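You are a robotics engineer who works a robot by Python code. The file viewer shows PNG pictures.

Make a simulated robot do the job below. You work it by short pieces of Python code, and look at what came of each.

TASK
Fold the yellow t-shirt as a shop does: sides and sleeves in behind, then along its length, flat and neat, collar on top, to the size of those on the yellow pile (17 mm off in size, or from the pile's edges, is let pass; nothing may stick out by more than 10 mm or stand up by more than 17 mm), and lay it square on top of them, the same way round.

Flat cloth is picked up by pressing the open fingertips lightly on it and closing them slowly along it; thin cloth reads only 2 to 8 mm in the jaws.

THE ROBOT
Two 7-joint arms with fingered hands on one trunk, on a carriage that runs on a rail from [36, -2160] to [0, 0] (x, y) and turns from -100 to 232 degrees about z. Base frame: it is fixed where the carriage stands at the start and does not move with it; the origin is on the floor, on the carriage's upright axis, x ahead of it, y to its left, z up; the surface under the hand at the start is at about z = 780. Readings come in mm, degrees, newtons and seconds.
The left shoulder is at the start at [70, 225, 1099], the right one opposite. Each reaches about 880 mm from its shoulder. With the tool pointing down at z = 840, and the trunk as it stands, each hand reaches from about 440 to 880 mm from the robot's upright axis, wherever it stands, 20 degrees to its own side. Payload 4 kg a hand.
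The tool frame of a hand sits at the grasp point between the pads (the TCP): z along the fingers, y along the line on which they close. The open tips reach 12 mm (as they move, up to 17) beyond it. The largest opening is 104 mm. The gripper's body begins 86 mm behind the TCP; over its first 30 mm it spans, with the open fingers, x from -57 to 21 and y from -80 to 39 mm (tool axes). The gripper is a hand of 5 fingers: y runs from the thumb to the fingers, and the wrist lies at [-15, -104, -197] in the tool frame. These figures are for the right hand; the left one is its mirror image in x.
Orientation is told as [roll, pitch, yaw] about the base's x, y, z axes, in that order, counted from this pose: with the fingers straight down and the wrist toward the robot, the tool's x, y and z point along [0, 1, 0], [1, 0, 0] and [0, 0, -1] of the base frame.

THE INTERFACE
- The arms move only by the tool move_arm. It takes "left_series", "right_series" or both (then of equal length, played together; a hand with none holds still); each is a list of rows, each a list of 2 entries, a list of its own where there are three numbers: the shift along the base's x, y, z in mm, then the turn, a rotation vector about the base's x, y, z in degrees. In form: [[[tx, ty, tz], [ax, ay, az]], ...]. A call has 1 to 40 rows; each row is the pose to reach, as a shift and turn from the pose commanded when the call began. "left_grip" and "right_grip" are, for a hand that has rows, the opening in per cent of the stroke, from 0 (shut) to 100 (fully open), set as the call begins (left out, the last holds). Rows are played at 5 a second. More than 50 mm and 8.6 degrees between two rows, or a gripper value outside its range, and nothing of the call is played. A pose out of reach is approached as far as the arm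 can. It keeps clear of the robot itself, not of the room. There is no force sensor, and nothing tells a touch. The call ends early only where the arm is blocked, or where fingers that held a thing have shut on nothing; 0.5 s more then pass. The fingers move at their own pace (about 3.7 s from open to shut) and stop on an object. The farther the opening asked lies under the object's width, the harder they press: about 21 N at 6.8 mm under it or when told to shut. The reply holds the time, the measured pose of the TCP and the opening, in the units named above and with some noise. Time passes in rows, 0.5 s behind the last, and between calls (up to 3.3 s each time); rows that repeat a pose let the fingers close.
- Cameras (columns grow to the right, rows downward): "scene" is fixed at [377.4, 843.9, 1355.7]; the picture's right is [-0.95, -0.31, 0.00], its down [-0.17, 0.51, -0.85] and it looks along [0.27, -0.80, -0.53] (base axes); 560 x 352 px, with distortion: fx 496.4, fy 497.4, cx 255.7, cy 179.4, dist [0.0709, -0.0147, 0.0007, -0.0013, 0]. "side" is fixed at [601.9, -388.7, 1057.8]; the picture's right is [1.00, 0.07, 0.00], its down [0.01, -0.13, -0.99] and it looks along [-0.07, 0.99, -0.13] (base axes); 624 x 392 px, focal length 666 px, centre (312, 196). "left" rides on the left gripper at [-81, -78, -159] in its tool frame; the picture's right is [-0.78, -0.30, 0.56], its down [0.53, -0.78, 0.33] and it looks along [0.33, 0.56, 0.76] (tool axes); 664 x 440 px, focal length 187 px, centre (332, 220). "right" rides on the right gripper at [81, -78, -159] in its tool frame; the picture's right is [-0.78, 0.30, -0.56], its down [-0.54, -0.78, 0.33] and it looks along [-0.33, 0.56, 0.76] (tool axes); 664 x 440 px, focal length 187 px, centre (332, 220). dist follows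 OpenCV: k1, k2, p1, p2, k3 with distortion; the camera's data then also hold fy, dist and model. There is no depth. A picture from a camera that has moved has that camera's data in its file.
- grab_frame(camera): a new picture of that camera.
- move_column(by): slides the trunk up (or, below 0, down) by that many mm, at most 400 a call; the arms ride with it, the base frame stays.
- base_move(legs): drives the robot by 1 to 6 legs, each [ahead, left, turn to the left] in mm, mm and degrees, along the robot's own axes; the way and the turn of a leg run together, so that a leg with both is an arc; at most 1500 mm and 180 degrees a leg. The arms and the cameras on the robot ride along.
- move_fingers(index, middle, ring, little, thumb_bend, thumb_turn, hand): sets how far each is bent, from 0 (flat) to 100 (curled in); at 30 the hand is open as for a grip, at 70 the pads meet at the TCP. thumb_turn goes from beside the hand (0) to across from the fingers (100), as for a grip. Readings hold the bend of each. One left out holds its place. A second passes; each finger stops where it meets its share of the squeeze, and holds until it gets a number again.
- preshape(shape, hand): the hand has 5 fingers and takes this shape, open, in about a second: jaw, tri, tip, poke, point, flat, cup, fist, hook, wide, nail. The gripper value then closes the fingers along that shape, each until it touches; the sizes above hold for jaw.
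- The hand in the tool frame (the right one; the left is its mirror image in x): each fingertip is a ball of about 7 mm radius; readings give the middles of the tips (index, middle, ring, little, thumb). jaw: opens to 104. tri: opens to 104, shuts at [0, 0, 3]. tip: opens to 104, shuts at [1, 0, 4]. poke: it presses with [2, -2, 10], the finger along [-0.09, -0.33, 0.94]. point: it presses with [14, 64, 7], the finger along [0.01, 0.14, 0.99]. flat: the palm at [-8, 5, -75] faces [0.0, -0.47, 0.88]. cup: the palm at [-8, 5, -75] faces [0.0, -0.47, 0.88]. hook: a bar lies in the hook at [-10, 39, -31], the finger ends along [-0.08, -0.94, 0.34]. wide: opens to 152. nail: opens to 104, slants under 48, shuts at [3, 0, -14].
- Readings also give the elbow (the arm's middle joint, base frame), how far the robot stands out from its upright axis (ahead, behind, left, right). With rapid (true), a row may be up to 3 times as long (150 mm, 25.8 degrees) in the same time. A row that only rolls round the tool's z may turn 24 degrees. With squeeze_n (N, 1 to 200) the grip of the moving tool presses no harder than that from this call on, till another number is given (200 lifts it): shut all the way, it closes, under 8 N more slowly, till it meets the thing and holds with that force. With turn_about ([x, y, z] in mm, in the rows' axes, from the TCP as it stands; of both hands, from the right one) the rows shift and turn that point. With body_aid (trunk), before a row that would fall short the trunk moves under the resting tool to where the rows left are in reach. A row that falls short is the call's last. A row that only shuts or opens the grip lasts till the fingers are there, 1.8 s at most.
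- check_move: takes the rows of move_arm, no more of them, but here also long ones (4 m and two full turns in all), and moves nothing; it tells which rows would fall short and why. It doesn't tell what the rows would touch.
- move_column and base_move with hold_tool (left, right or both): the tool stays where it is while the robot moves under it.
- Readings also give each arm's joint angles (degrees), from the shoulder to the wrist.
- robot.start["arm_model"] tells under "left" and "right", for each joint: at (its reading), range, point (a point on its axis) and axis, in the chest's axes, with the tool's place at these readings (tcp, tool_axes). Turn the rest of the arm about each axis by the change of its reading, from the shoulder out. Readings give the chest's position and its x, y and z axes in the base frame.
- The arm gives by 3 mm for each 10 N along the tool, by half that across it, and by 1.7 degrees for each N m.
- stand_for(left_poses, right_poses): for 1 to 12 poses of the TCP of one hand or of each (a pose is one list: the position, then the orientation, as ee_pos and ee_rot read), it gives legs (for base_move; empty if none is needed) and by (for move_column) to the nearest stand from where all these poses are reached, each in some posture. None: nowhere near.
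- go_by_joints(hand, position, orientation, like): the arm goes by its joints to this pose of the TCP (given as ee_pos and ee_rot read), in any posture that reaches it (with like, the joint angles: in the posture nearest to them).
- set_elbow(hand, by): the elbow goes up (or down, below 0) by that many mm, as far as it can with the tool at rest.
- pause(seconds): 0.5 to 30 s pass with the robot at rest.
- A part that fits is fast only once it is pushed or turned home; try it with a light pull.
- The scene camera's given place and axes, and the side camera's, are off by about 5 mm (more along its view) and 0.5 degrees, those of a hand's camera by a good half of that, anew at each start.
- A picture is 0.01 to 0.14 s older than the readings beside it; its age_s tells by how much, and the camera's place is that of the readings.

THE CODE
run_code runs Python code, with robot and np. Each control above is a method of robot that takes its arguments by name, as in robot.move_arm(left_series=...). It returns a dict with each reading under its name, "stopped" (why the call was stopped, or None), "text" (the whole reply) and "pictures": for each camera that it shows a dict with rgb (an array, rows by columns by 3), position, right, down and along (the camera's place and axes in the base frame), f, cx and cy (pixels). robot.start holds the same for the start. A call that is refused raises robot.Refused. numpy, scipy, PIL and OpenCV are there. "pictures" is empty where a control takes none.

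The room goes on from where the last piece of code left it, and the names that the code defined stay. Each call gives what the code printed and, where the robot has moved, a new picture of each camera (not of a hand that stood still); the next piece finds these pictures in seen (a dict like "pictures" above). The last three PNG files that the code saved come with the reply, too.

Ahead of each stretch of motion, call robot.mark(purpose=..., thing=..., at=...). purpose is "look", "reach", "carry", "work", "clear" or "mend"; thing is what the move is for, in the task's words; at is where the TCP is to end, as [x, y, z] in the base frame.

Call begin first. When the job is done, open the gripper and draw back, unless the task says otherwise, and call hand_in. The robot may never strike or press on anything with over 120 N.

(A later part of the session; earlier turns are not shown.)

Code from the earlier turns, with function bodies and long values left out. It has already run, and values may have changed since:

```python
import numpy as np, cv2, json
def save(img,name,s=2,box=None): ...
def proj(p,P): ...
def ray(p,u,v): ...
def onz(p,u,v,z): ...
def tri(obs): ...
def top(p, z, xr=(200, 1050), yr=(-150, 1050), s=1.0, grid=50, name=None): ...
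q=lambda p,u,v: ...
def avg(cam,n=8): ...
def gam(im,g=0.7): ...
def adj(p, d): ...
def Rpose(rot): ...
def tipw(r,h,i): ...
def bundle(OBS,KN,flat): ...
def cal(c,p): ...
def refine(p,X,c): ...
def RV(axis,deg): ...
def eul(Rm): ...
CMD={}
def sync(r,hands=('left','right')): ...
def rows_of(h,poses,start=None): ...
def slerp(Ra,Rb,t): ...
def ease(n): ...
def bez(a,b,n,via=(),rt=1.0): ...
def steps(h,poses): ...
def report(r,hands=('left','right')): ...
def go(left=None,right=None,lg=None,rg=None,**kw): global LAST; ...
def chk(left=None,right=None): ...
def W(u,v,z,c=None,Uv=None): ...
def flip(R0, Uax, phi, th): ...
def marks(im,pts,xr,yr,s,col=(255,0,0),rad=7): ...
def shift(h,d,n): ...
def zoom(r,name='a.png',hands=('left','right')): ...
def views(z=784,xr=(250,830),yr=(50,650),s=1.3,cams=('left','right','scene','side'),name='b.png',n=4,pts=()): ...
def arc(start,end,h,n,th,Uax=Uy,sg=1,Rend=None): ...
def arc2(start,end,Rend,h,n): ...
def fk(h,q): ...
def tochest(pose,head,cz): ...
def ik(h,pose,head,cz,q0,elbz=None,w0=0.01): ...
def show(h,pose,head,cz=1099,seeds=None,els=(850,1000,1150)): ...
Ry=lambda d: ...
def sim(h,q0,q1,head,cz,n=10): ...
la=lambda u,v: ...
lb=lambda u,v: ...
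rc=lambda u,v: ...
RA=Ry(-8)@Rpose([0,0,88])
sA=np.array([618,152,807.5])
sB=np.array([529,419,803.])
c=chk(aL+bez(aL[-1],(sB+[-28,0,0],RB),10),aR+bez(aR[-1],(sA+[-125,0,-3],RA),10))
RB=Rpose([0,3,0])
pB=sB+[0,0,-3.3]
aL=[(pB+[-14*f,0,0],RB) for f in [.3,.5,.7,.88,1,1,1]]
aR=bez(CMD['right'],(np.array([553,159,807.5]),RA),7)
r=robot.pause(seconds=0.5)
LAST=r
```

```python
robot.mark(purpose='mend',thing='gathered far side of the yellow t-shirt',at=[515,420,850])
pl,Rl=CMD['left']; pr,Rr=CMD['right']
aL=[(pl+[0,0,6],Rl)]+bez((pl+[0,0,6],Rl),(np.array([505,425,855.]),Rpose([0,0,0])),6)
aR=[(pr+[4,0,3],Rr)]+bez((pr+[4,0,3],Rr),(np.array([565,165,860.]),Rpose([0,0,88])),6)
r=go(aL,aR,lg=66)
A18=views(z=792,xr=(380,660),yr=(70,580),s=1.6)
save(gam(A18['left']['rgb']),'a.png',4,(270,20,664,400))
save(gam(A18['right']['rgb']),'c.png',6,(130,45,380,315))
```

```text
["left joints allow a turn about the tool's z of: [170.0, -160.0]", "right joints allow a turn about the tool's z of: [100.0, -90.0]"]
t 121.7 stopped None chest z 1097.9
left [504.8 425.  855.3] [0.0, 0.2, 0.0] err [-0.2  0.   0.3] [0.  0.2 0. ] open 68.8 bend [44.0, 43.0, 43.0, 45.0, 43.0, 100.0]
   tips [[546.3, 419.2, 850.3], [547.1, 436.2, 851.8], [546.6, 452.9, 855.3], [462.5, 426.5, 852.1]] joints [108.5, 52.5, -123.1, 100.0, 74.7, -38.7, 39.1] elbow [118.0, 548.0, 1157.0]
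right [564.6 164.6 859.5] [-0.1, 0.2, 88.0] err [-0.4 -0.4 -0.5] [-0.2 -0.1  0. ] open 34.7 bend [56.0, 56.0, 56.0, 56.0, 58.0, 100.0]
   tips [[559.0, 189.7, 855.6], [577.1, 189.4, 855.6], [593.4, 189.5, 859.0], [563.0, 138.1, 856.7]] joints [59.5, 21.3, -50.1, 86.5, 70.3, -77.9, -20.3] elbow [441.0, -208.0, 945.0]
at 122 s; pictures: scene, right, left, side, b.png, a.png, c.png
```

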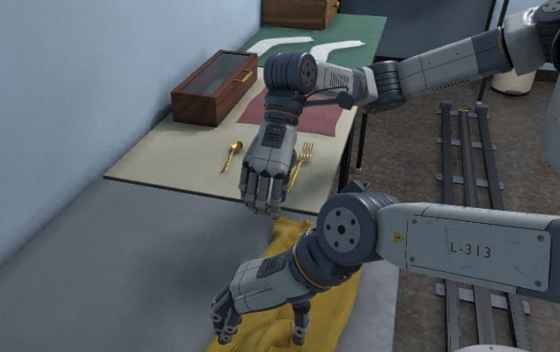

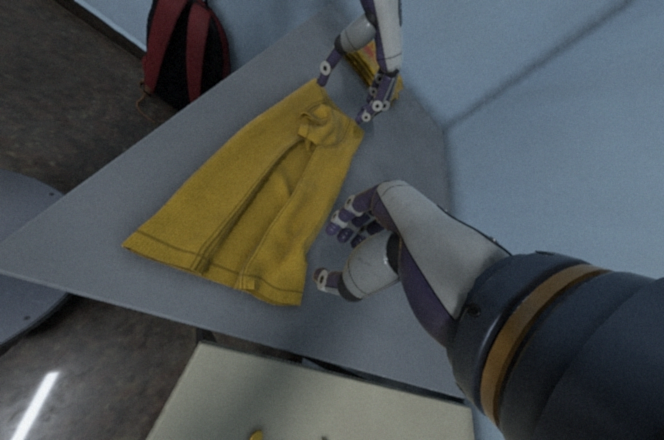

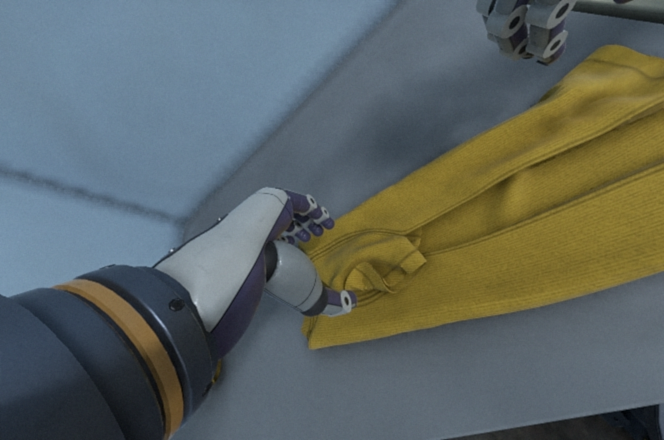

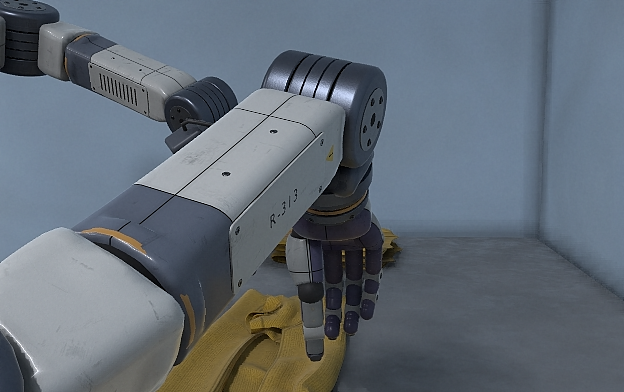

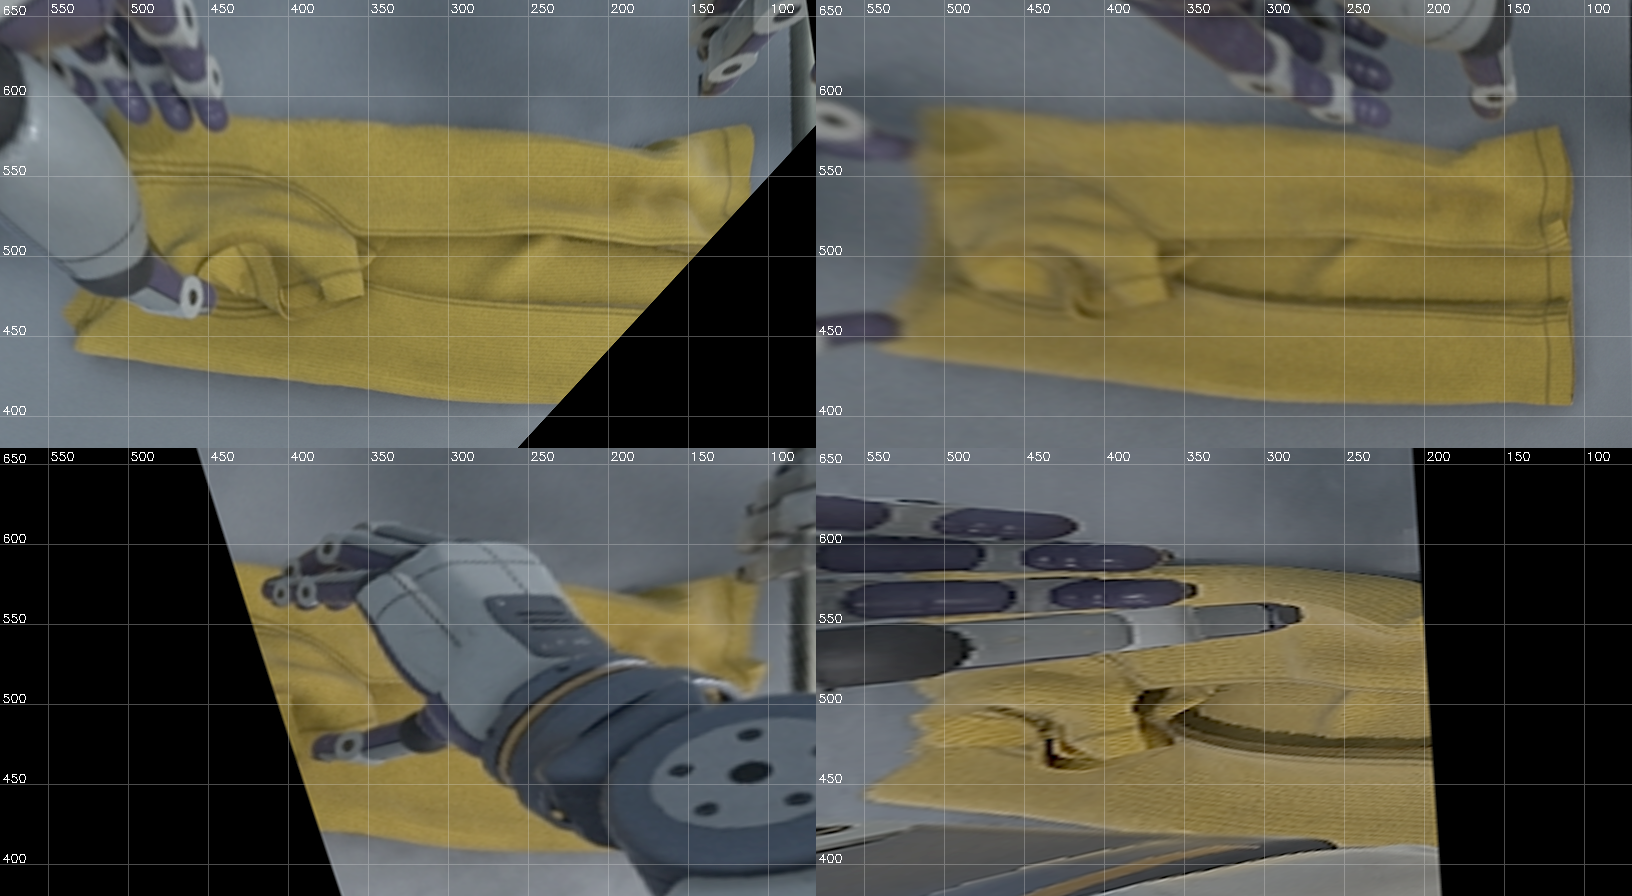

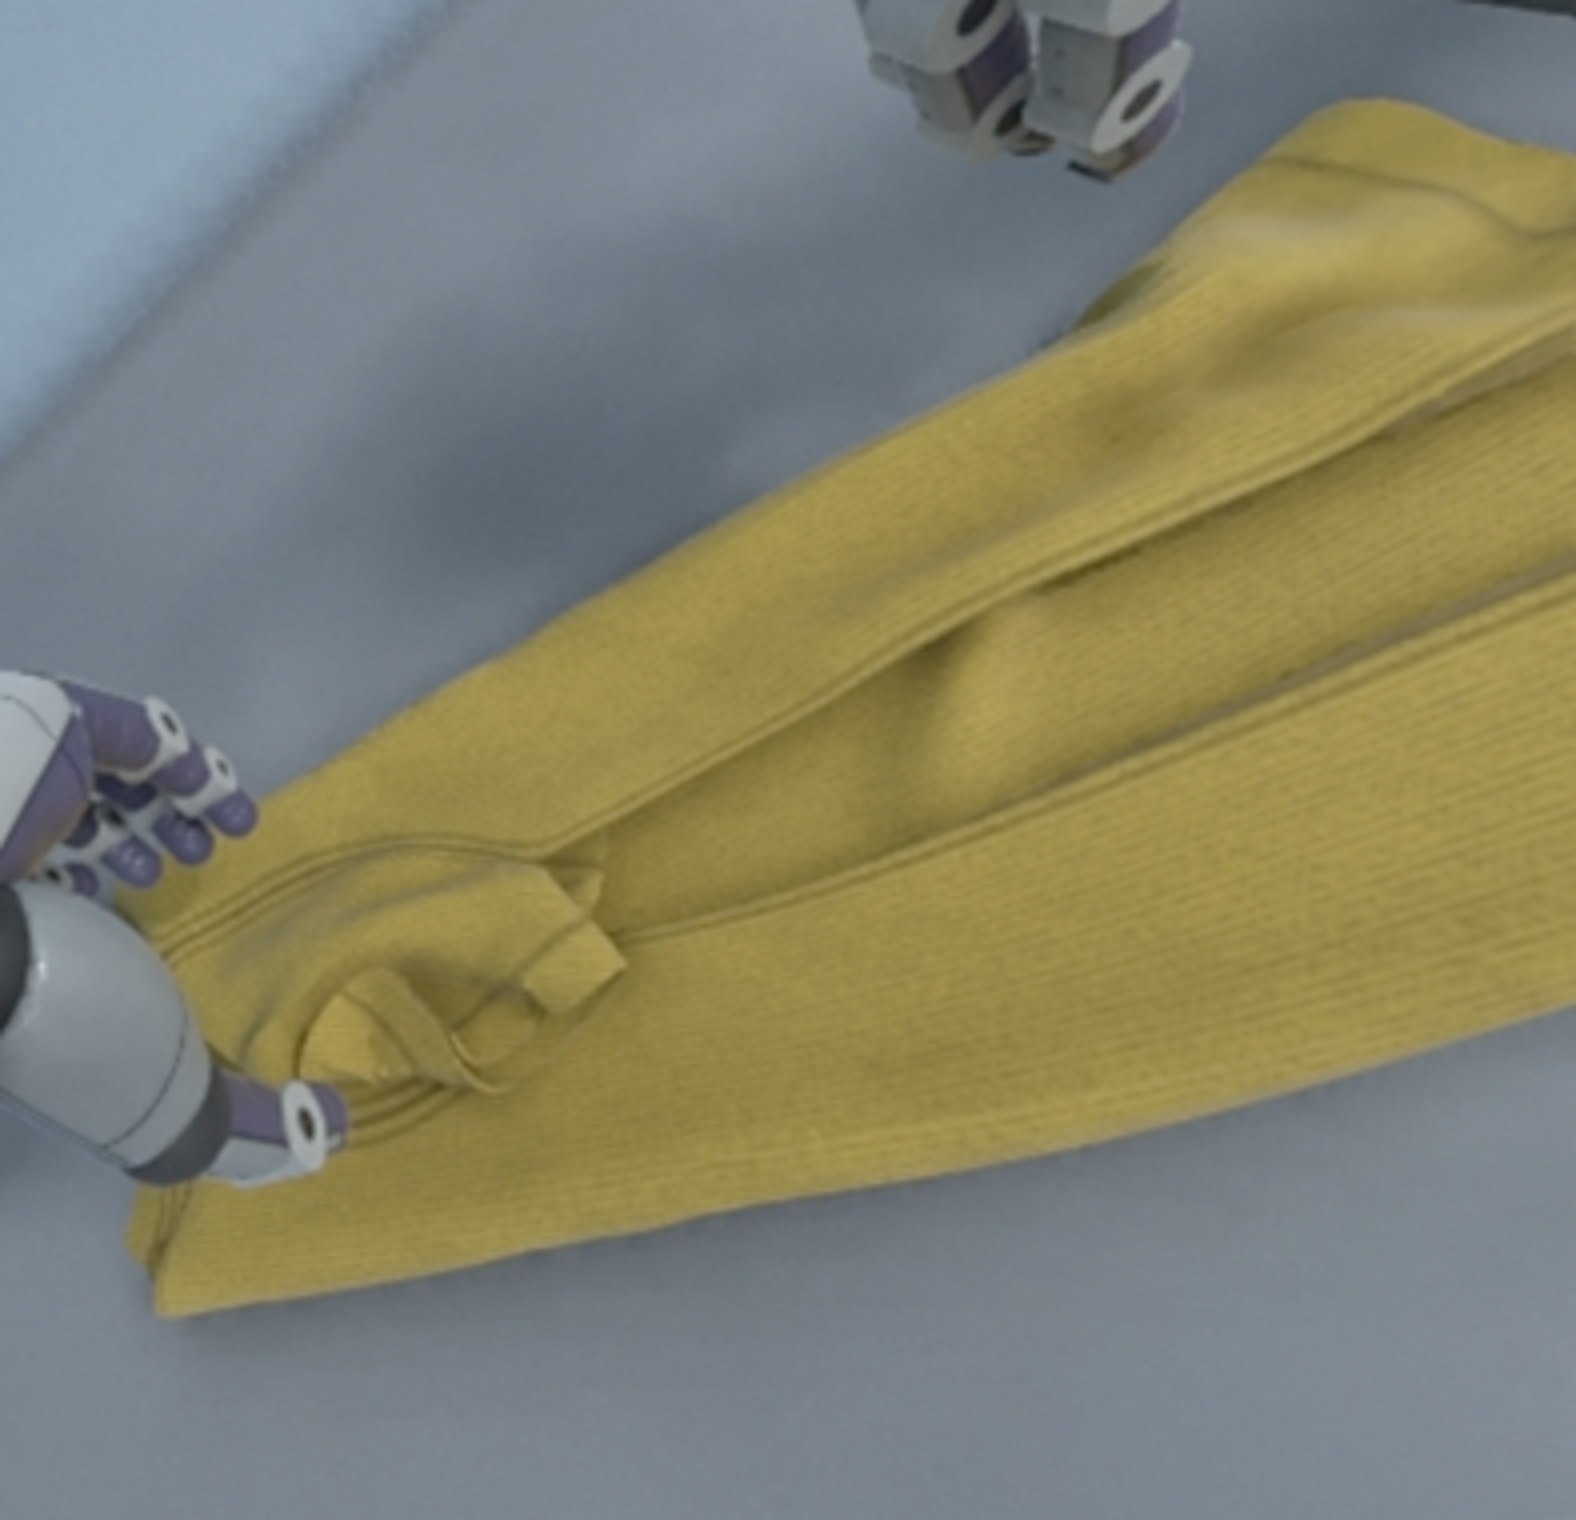

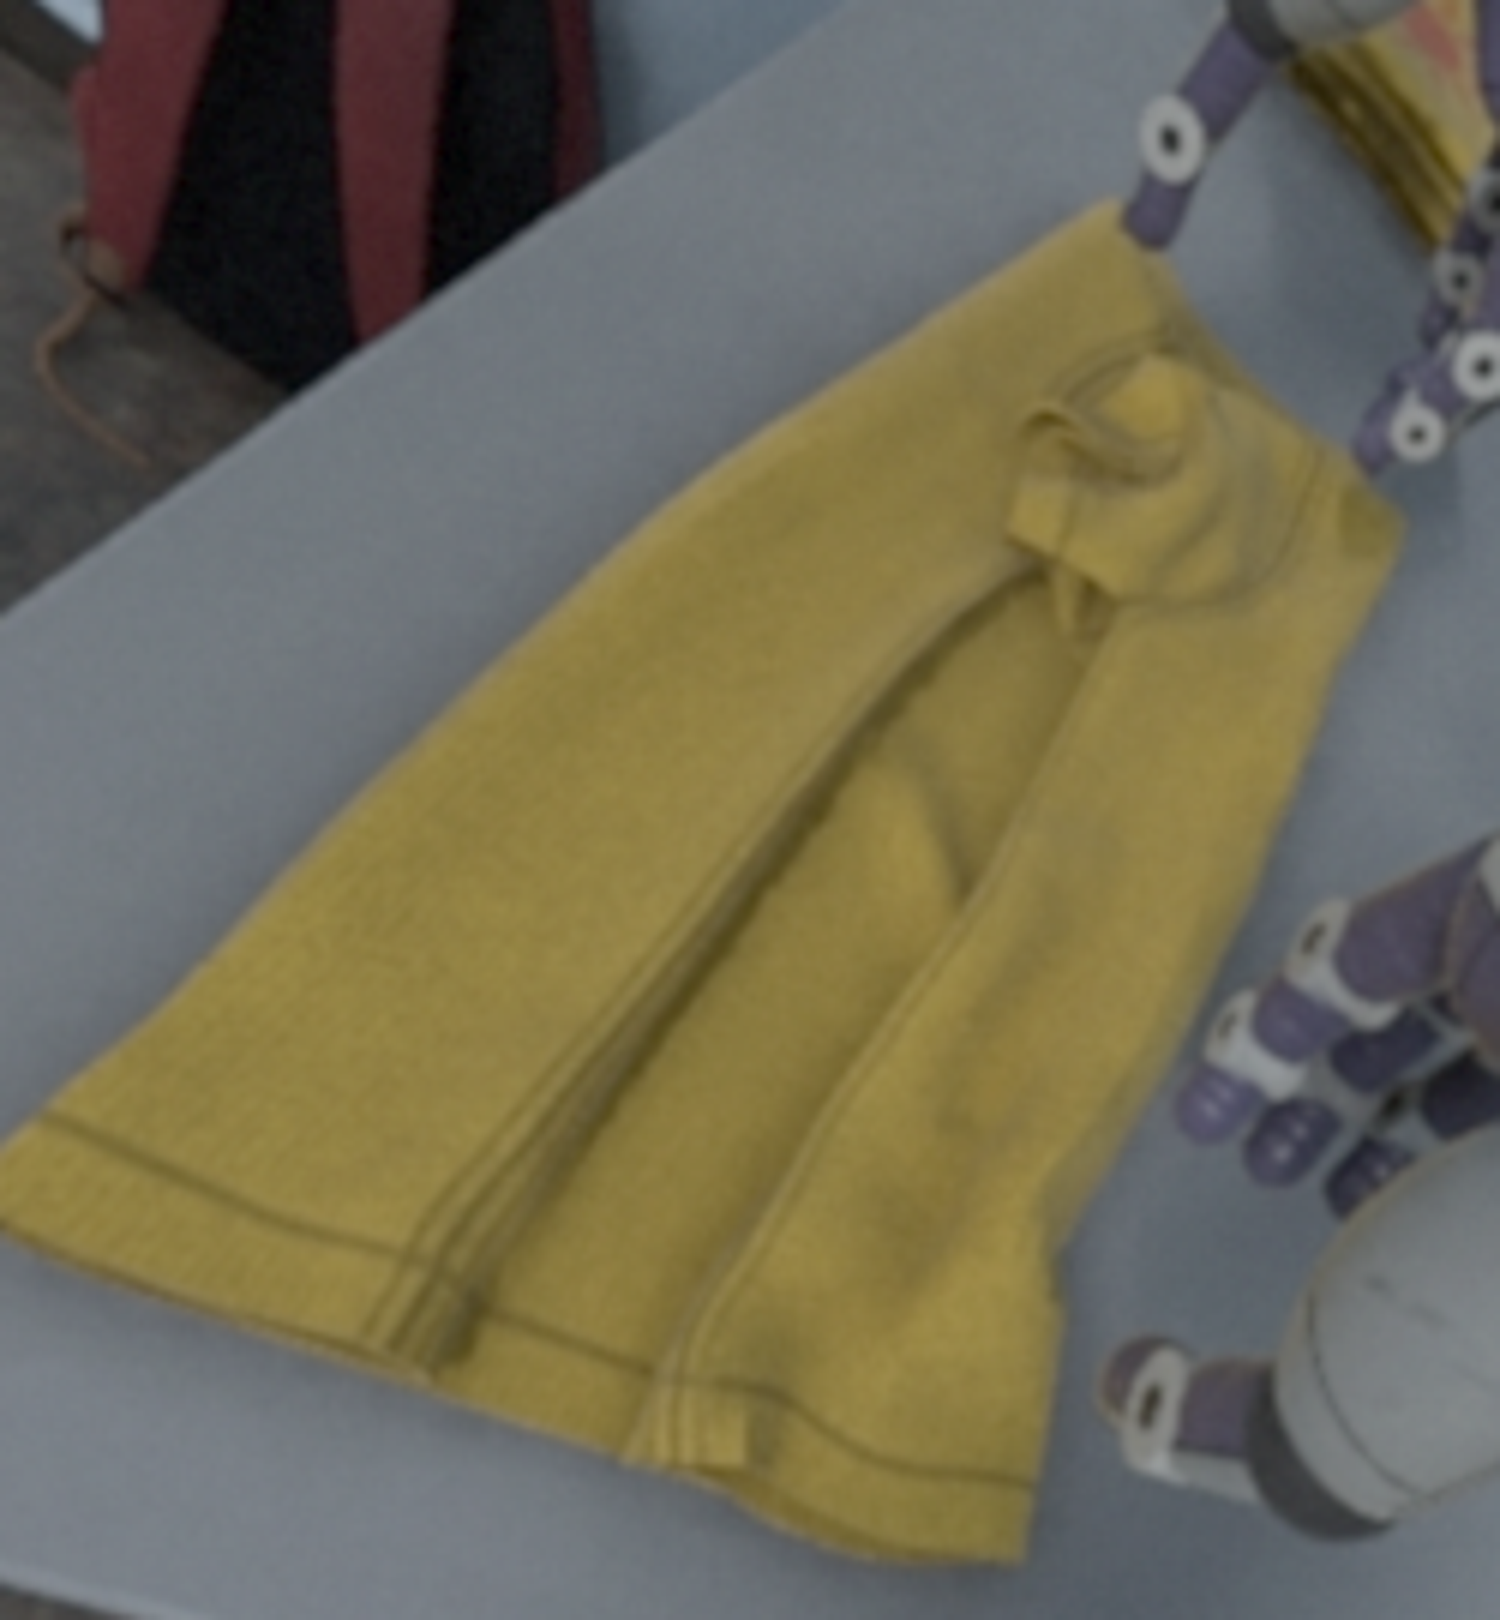

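```python
RA=Rpose([0,0,90]); pA=np.array([565,418,794.5]); RB=Rpose([0,8,0]); pB=np.array([440.5,426,809.8])
for hd in (40,50):
    print(hd)
    for h,pose in [('left',CMD['left']),('left',(pB,RB)),('left',(pB+[-65,0,0],RB)),('right',CMD['right']),('right',(pA,RA))]:
        x,err,el=ik(h,pose,hd,1099,np.array(LAST[h+'_joint angles'])); print('  ',h,x.round(),round(err,1),el.round())
robot.mark(purpose='mend',thing='gathered collar half of the yellow t-shirt',at=[565,418,794.5])
r=robot.base_move(legs=[[0,0,27]],hold_tool='both'); LAST=r; print(r['robot x, y, heading'],r['stopped']); report(r); sync(r)
aL=bez(CMD['left'],(pB,RB),13,via=[[440,426,860]],rt=.7); aR=bez(CMD['right'],(pA,RA),13,via=[[585,330,880],[570,418,860]])
print(steps('left',aL),steps('right',aR)); c=chk(aL+bez(aL[-1],(pB+[-65,0,0],RB),5),aR+aR[-1:]*5)
```

```text
40
   left [  98.   19. -112.   77.   88.  -38.   23.] 0.0 [  97.  498. 1139.]
   left [  98.   24. -116.   85.   87.  -41.   25.] 0.0 [  74.  513. 1135.]
   left [ 102.   33. -120.  100.   80.  -39.   33.] 0.0 [  22.  534. 1151.]
   right [ 43.  53. -34. 107.  75. -74. -11.] 0.0 [ 489. -231.  954.]
   right [ 62.  14. -52.  60.  62. -64. -19.] 0.0 [471.  14. 953.]
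50
   left [  94.    4. -106.   63.   93.  -41.   11.] 0.0 [  87.  462. 1115.]
   left [  94.   10. -110.   73.   92.  -44.   16.] 0.0 [  61.  482. 1114.]
   left [  98.   19. -115.   89.   86.  -41.   24.] 0.0 [   9.  508. 1137.]
   right [ 18.  63. -10. 114.  77. -73. -10.] 0.0 [ 492. -233.  957.]
   right [ 55.  29. -46.  73.  61. -66. -13.] 0.0 [500.   8. 937.]
[0.1, 1.9, 45.6] None
t 126.1 stopped None chest z 1097.8
left [501.4 429.2 855. ] [0.0, 0.3, 0.7] err [-3.6  4.2  0. ] [-0.   0.3  0.7] open 68.8 bend [44.0, 43.0, 43.0, 46.0, 43.0, 100.0]
   tips [[542.9, 423.9, 849.9], [543.5, 440.9, 851.4], [542.9, 457.6, 854.9], [459.1, 430.2, 851.9]] joints [96.8, 11.3, -109.9, 70.3, 92.3, -39.3, 17.3] elbow [89.0, 481.0, 1131.0]
right [563.1 169.8 859.9] [0.2, 0.0, 88.2] err [-1.9  4.8 -0.1] [0.  0.2 0.2] open 34.7 bend [56.0, 56.0, 56.0, 56.0, 58.0, 100.0]
   tips [[557.4, 194.9, 856.1], [575.5, 194.6, 856.1], [591.8, 194.8, 859.3], [561.6, 143.3, 857.0]] joints [37.4, 63.4, -31.8, 111.2, 78.6, -68.5, -8.7] elbow [502.0, -237.0, 979.0]
(np.float64(8.1), np.float64(1.1)) (np.float64(32.0), np.float64(0.2))
every row is in reach
left fingertips at the last pose, as now bent (base frame): [[416.0, 420.0, 800.0], [417.0, 437.0, 800.0], [417.0, 454.0, 804.0], [417.0, 468.0, 816.0], [333.0, 427.0, 813.0]]
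right fingertips at the last pose, as now bent (base frame): [[559.0, 443.0, 791.0], [576.0, 443.0, 791.0], [593.0, 444.0, 795.0], [607.0, 446.0, 807.0], [565.0, 392.0, 792.0]]
at 126 s; pictures: scene, right, left, side
```

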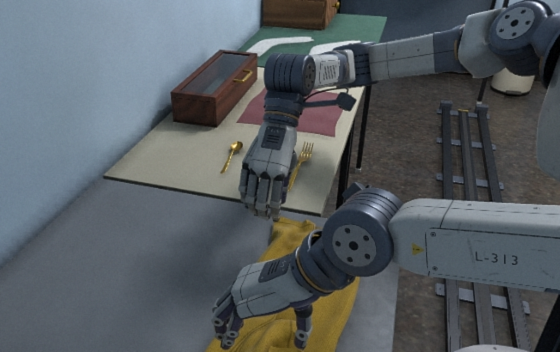

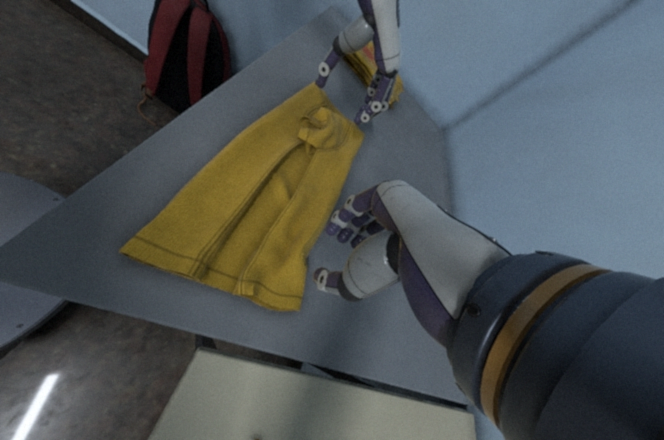

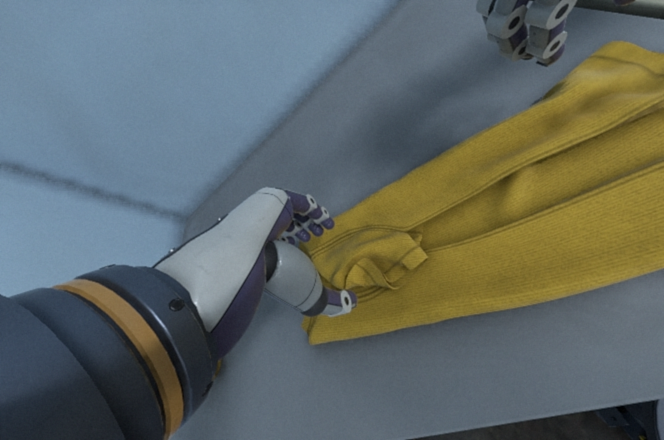

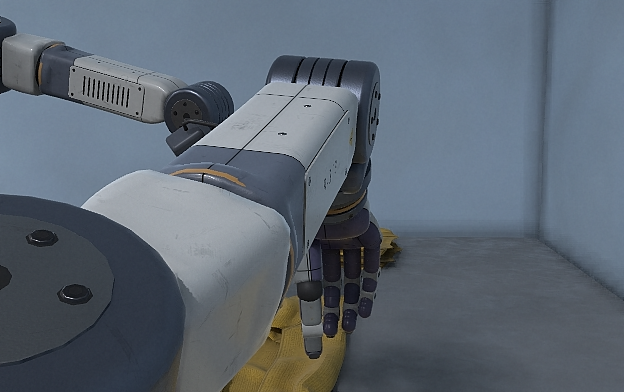

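```python
r=go(aL,aR,lg=100,rg=21); zoom(r)
A19=views(z=792,xr=(380,660),yr=(70,580),s=1.6)
```

```text
["left joints allow a turn about the tool's z of: [70.0, -110.0]", "right joints allow a turn about the tool's z of: [130.0, -50.0]"]
t 129.1 stopped None chest z 1097.5
left [439.8 425.2 810.5] [0.2, 7.9, -0.2] err [-0.7 -0.8  0.7] [ 0.2 -0.1 -0.2] open 97.4 bend [30.0, 30.0, 30.0, 30.0, 35.0, 97.0]
   tips [[496.7, 418.7, 799.0], [498.3, 435.3, 798.6], [498.8, 453.5, 803.4], [380.9, 426.2, 816.9]] joints [96.6, 15.7, -114.1, 78.9, 90.7, -41.8, 20.1] elbow [67.0, 496.0, 1128.0]
right [564.9 418.2 796.5] [0.1, -0.3, 89.9] err [-0.1  0.2  2. ] [ 0.3  0.1 -0.1] open 20.8 bend [62.0, 62.0, 61.0, 62.0, 62.0, 100.0]
   tips [[558.9, 435.9, 792.6], [576.1, 435.3, 793.3], [593.2, 437.6, 796.4], [564.6, 399.7, 793.5]] joints [57.9, 22.1, -47.4, 67.7, 60.4, -66.0, -15.4] elbow [486.0, 12.0, 939.0]
at 133 s; pictures: scene, right, left, side, a.png, b.png
```

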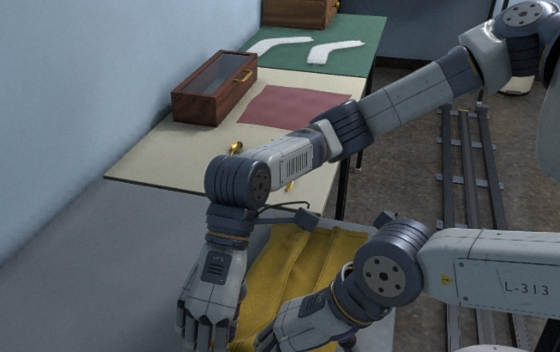

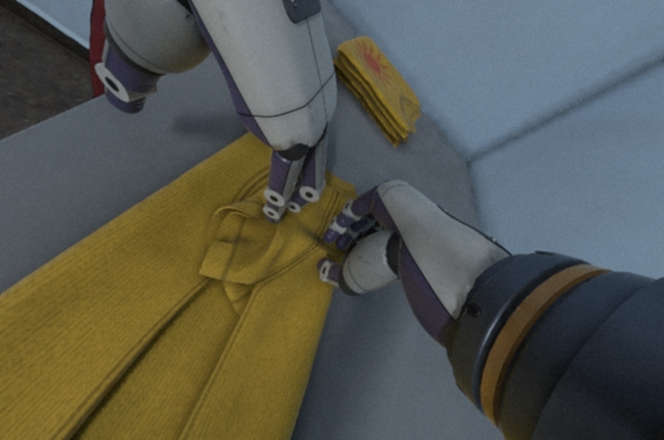

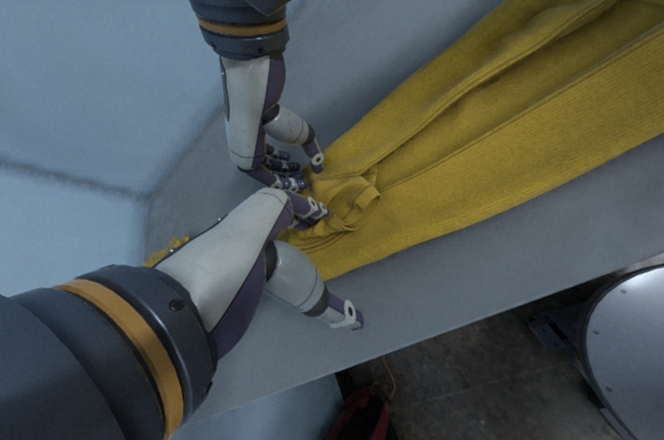

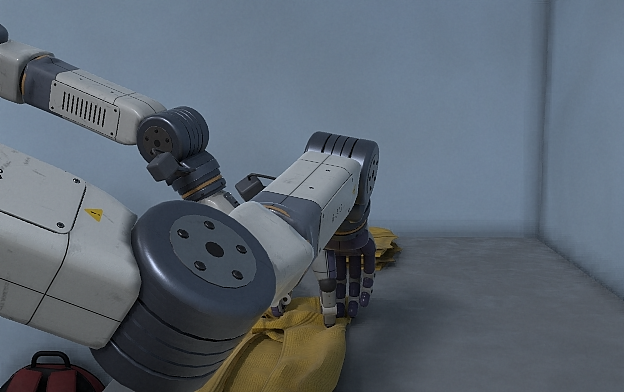

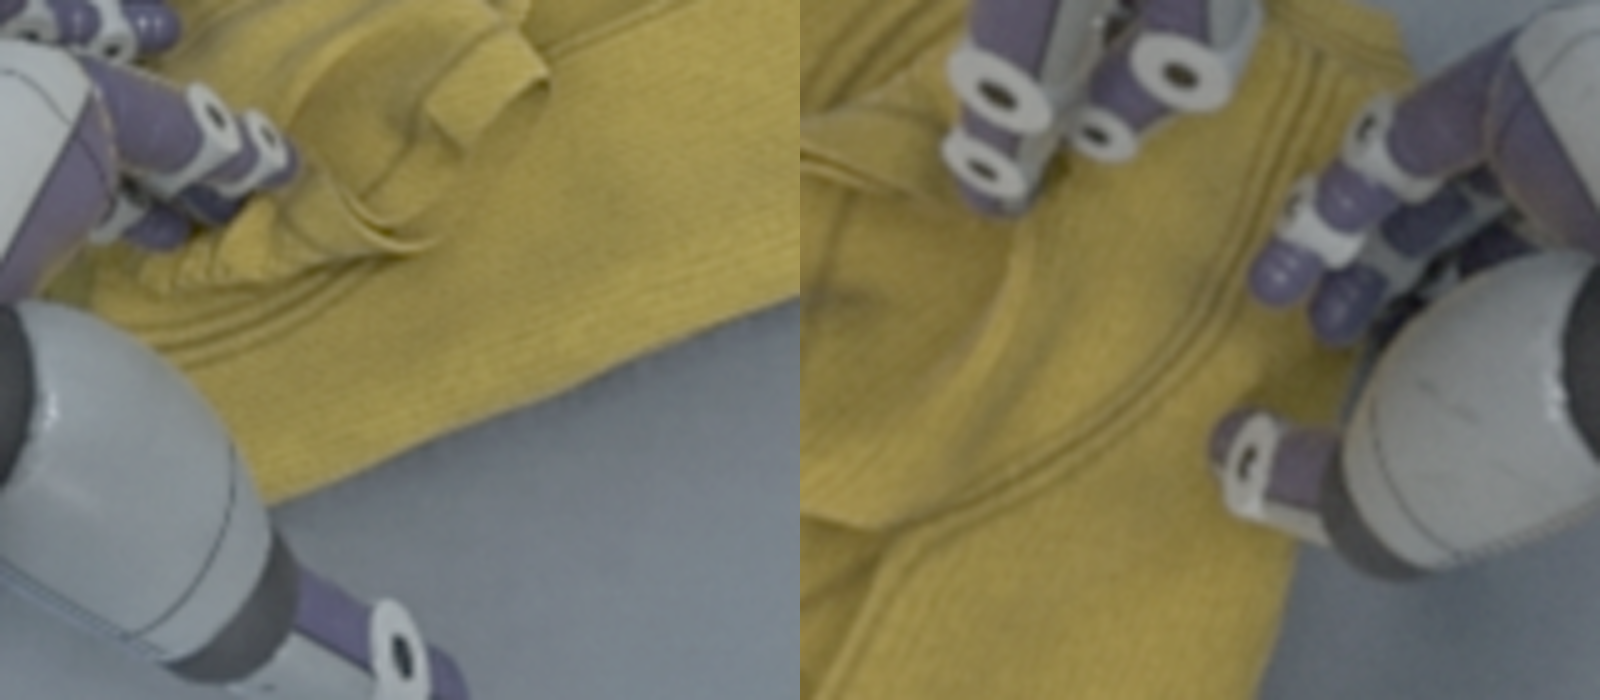

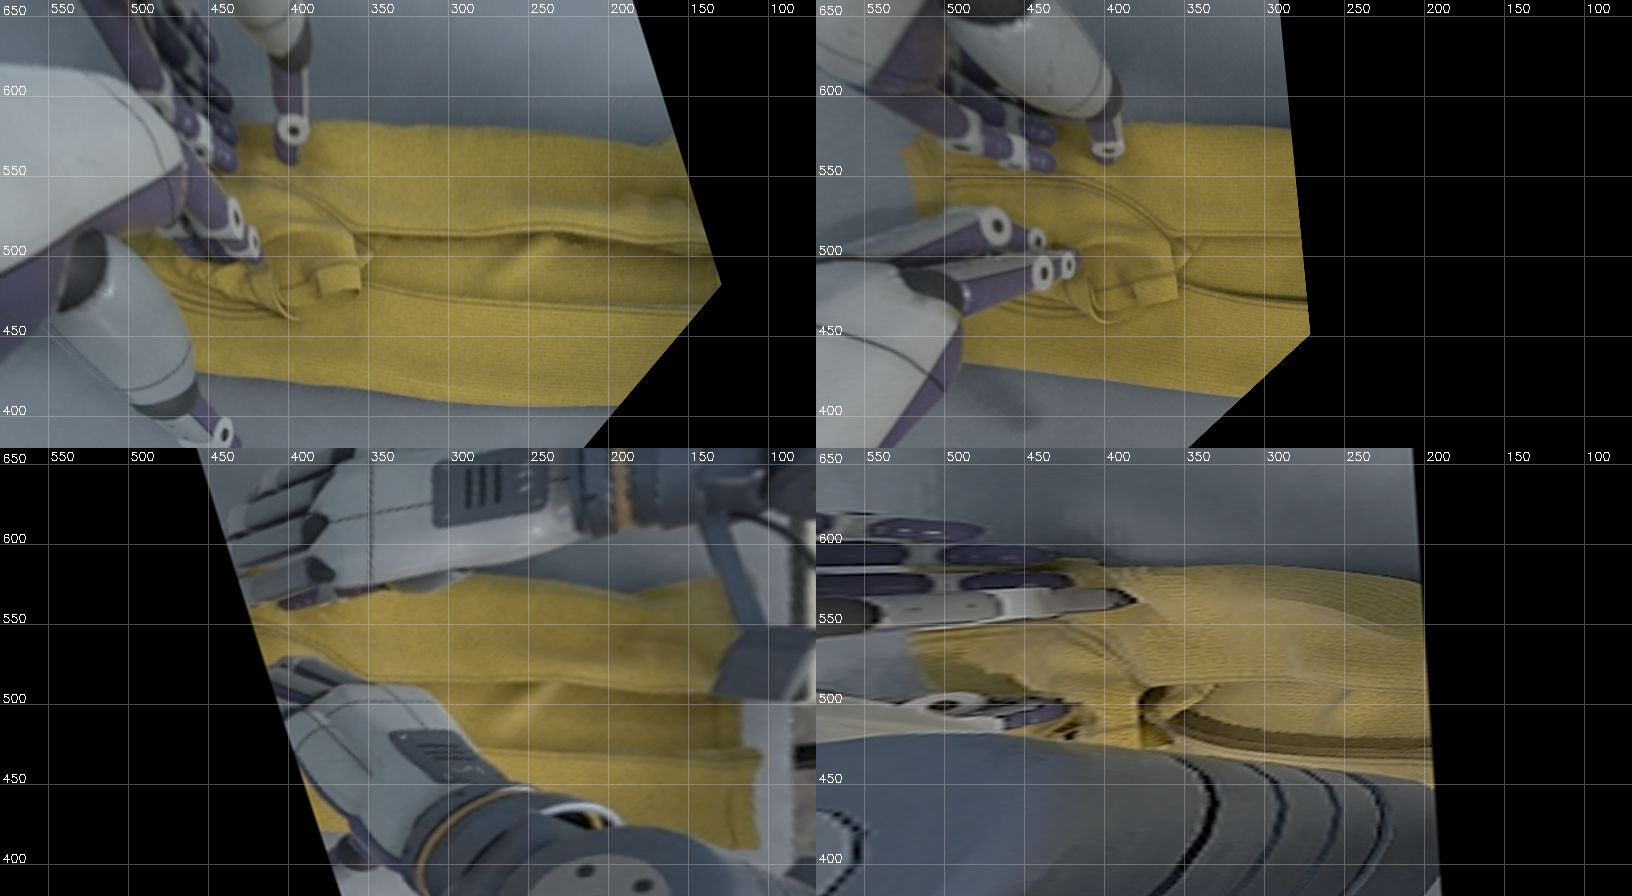

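```python
print({h:(np.round(CMD[h][0],1), np.round(eul(CMD[h][1]),1)) for h in CMD})
A20=views(795,(380,660),(300,600),2.2)
```

```text
{'left': (array([440.5, 426. , 809.8]), array([-0.,  8.,  0.])), 'right': (array([565. , 418. , 794.5]), array([ 0.,  0., 90.]))}
at 137 s; pictures: b.png
```

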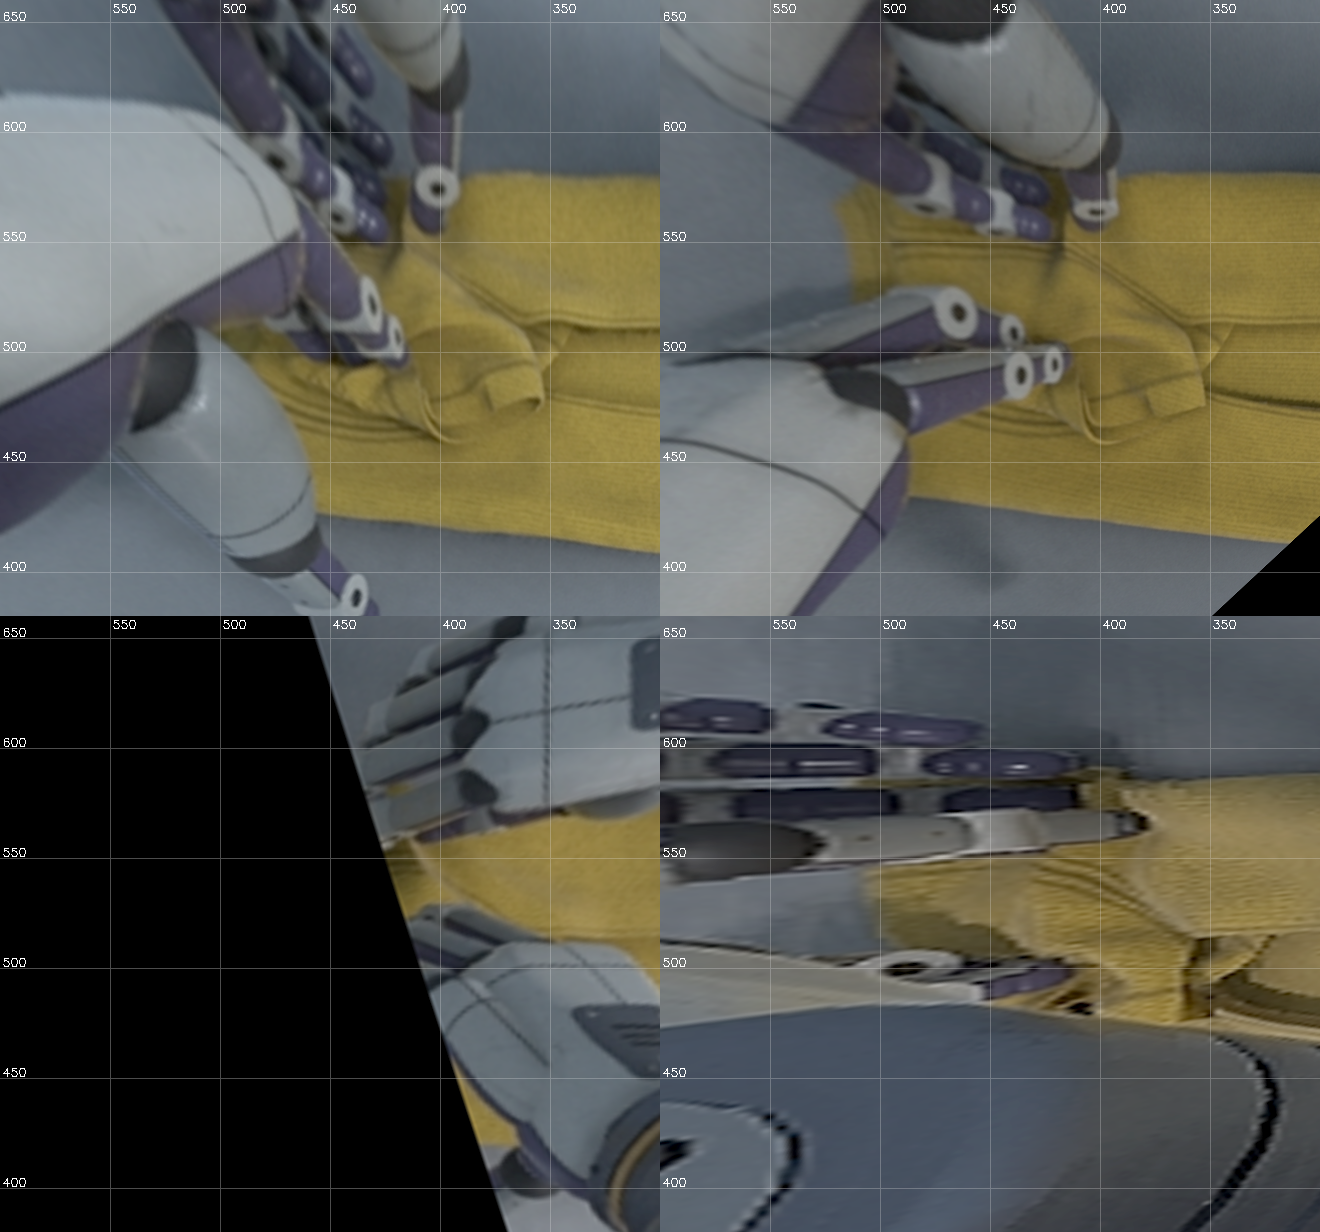

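```python
robot.mark(purpose='mend',thing='curled sleeve cuff of the yellow t-shirt',at=[378,426,808])
r=go(left=shift('left',(-30,0,-1),5))
A20=views(795,(380,660),(300,600),2.2)
save(gam(A20['side']['rgb'],.8),'a.png',2)
```

```text
["left joints allow a turn about the tool's z of: [90.0, -130.0]"]
t 139.0 stopped None chest z 1097.4
left [410.1 426.2 809.4] [0.2, 7.9, -0.2] err [-0.4  0.2  0.6] [ 0.2 -0.1 -0.2] open 97.4 bend [30.0, 30.0, 30.0, 30.0, 35.0, 97.0]
   tips [[467.0, 419.7, 797.9], [469.4, 437.1, 797.8], [469.1, 454.5, 802.3], [351.2, 427.2, 815.8]] joints [98.0, 20.3, -115.3, 86.3, 87.1, -40.9, 24.1] elbow [43.0, 509.0, 1134.0]
at 142 s; pictures: scene, right, left, side, b.png, a.png
```

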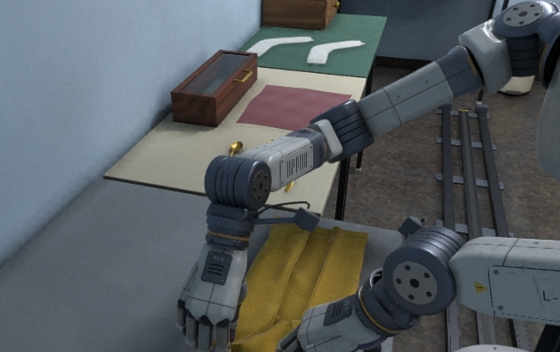

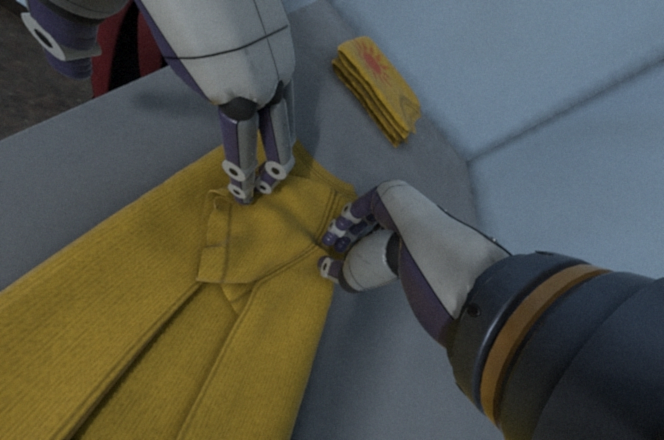

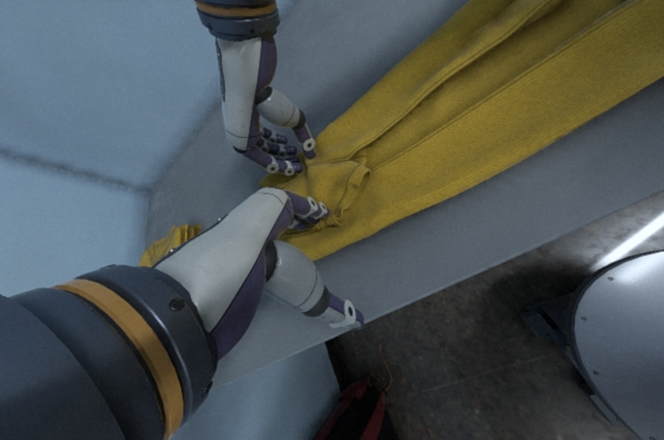

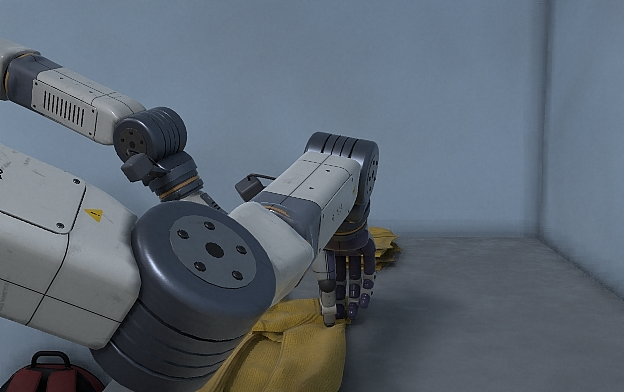

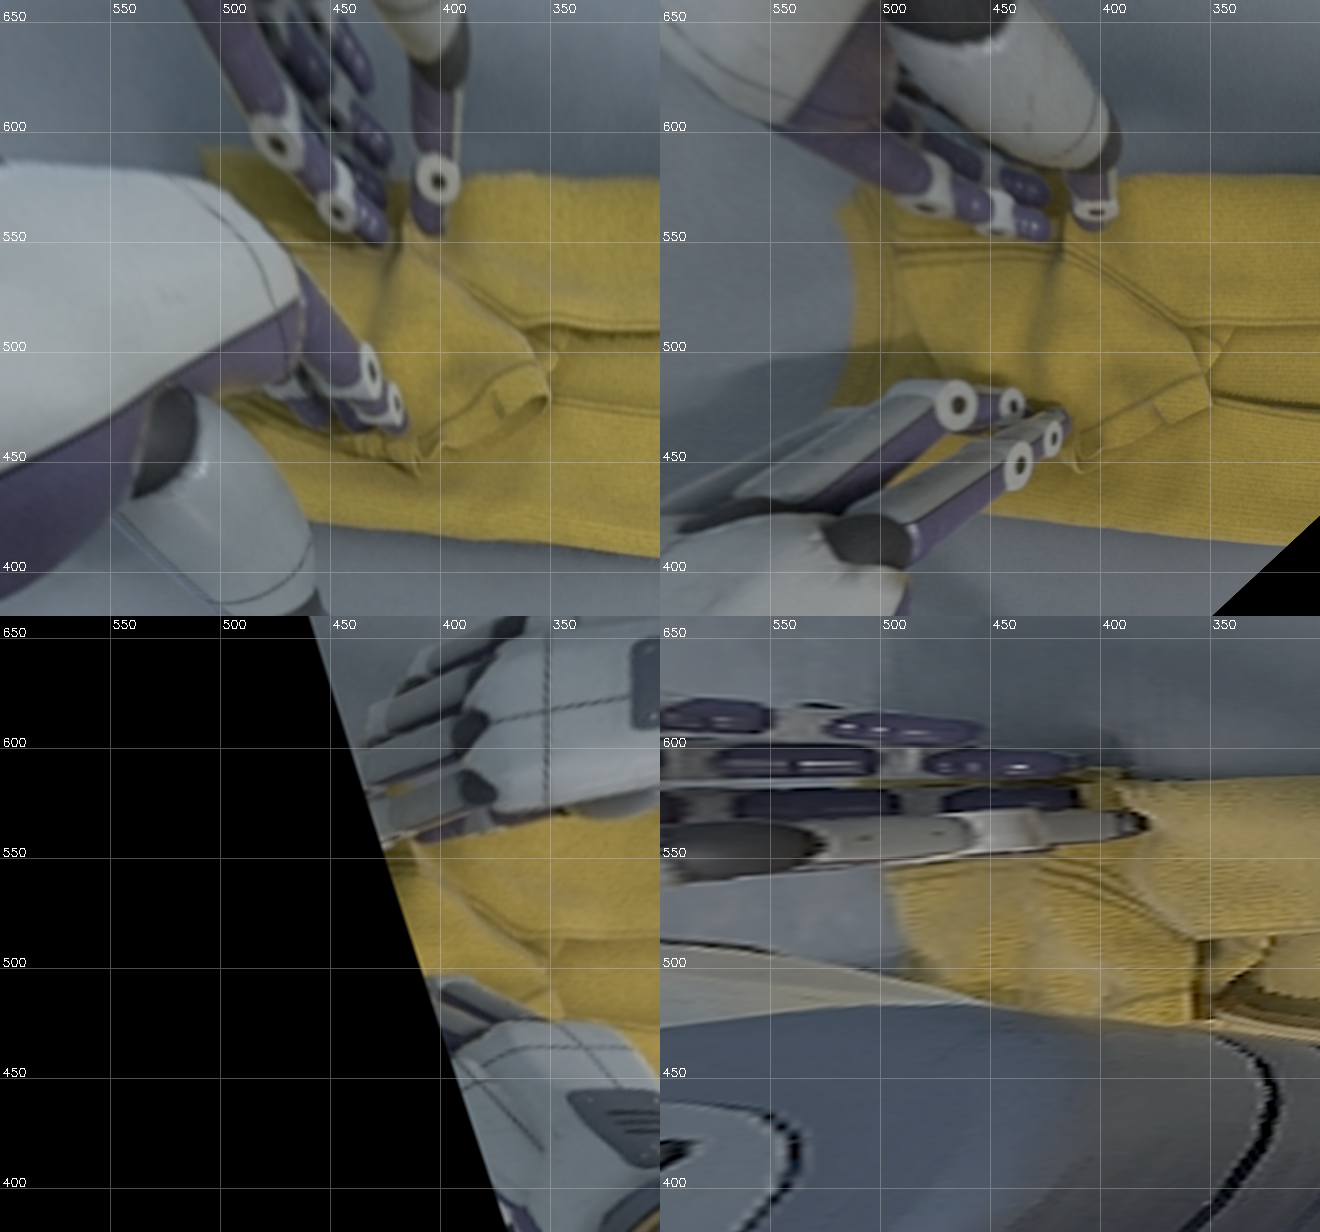

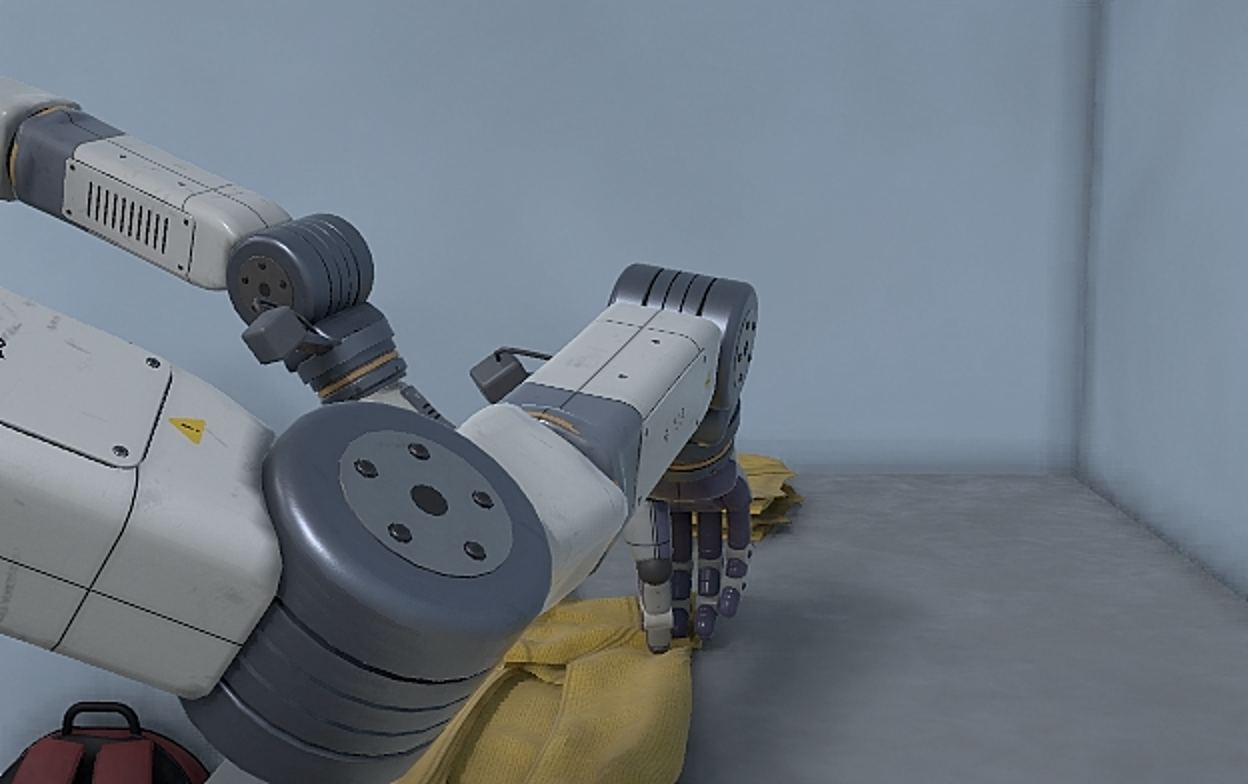

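```python
r=go(left=shift('left',(-28,0,-2),5))
A20=views(792,(380,660),(300,600),2.2)
zoom(r)
```

```text
["left joints allow a turn about the tool's z of: [110.0, -160.0]"]
t 145.0 stopped None chest z 1097.4
left [382.3 425.9 807.1] [0.1, 7.8, -0.2] err [-0.2 -0.1  0.3] [ 0.1 -0.2 -0.2] open 96.7 bend [30.0, 30.0, 30.0, 30.0, 35.0, 97.0]
   tips [[439.3, 419.4, 795.7], [440.8, 436.7, 795.9], [441.3, 454.2, 800.1], [323.4, 426.9, 813.4]] joints [99.0, 24.4, -116.4, 92.6, 83.6, -40.3, 27.5] elbow [20.0, 519.0, 1138.0]
at 149 s; pictures: scene, left, side, b.png, a.png
```

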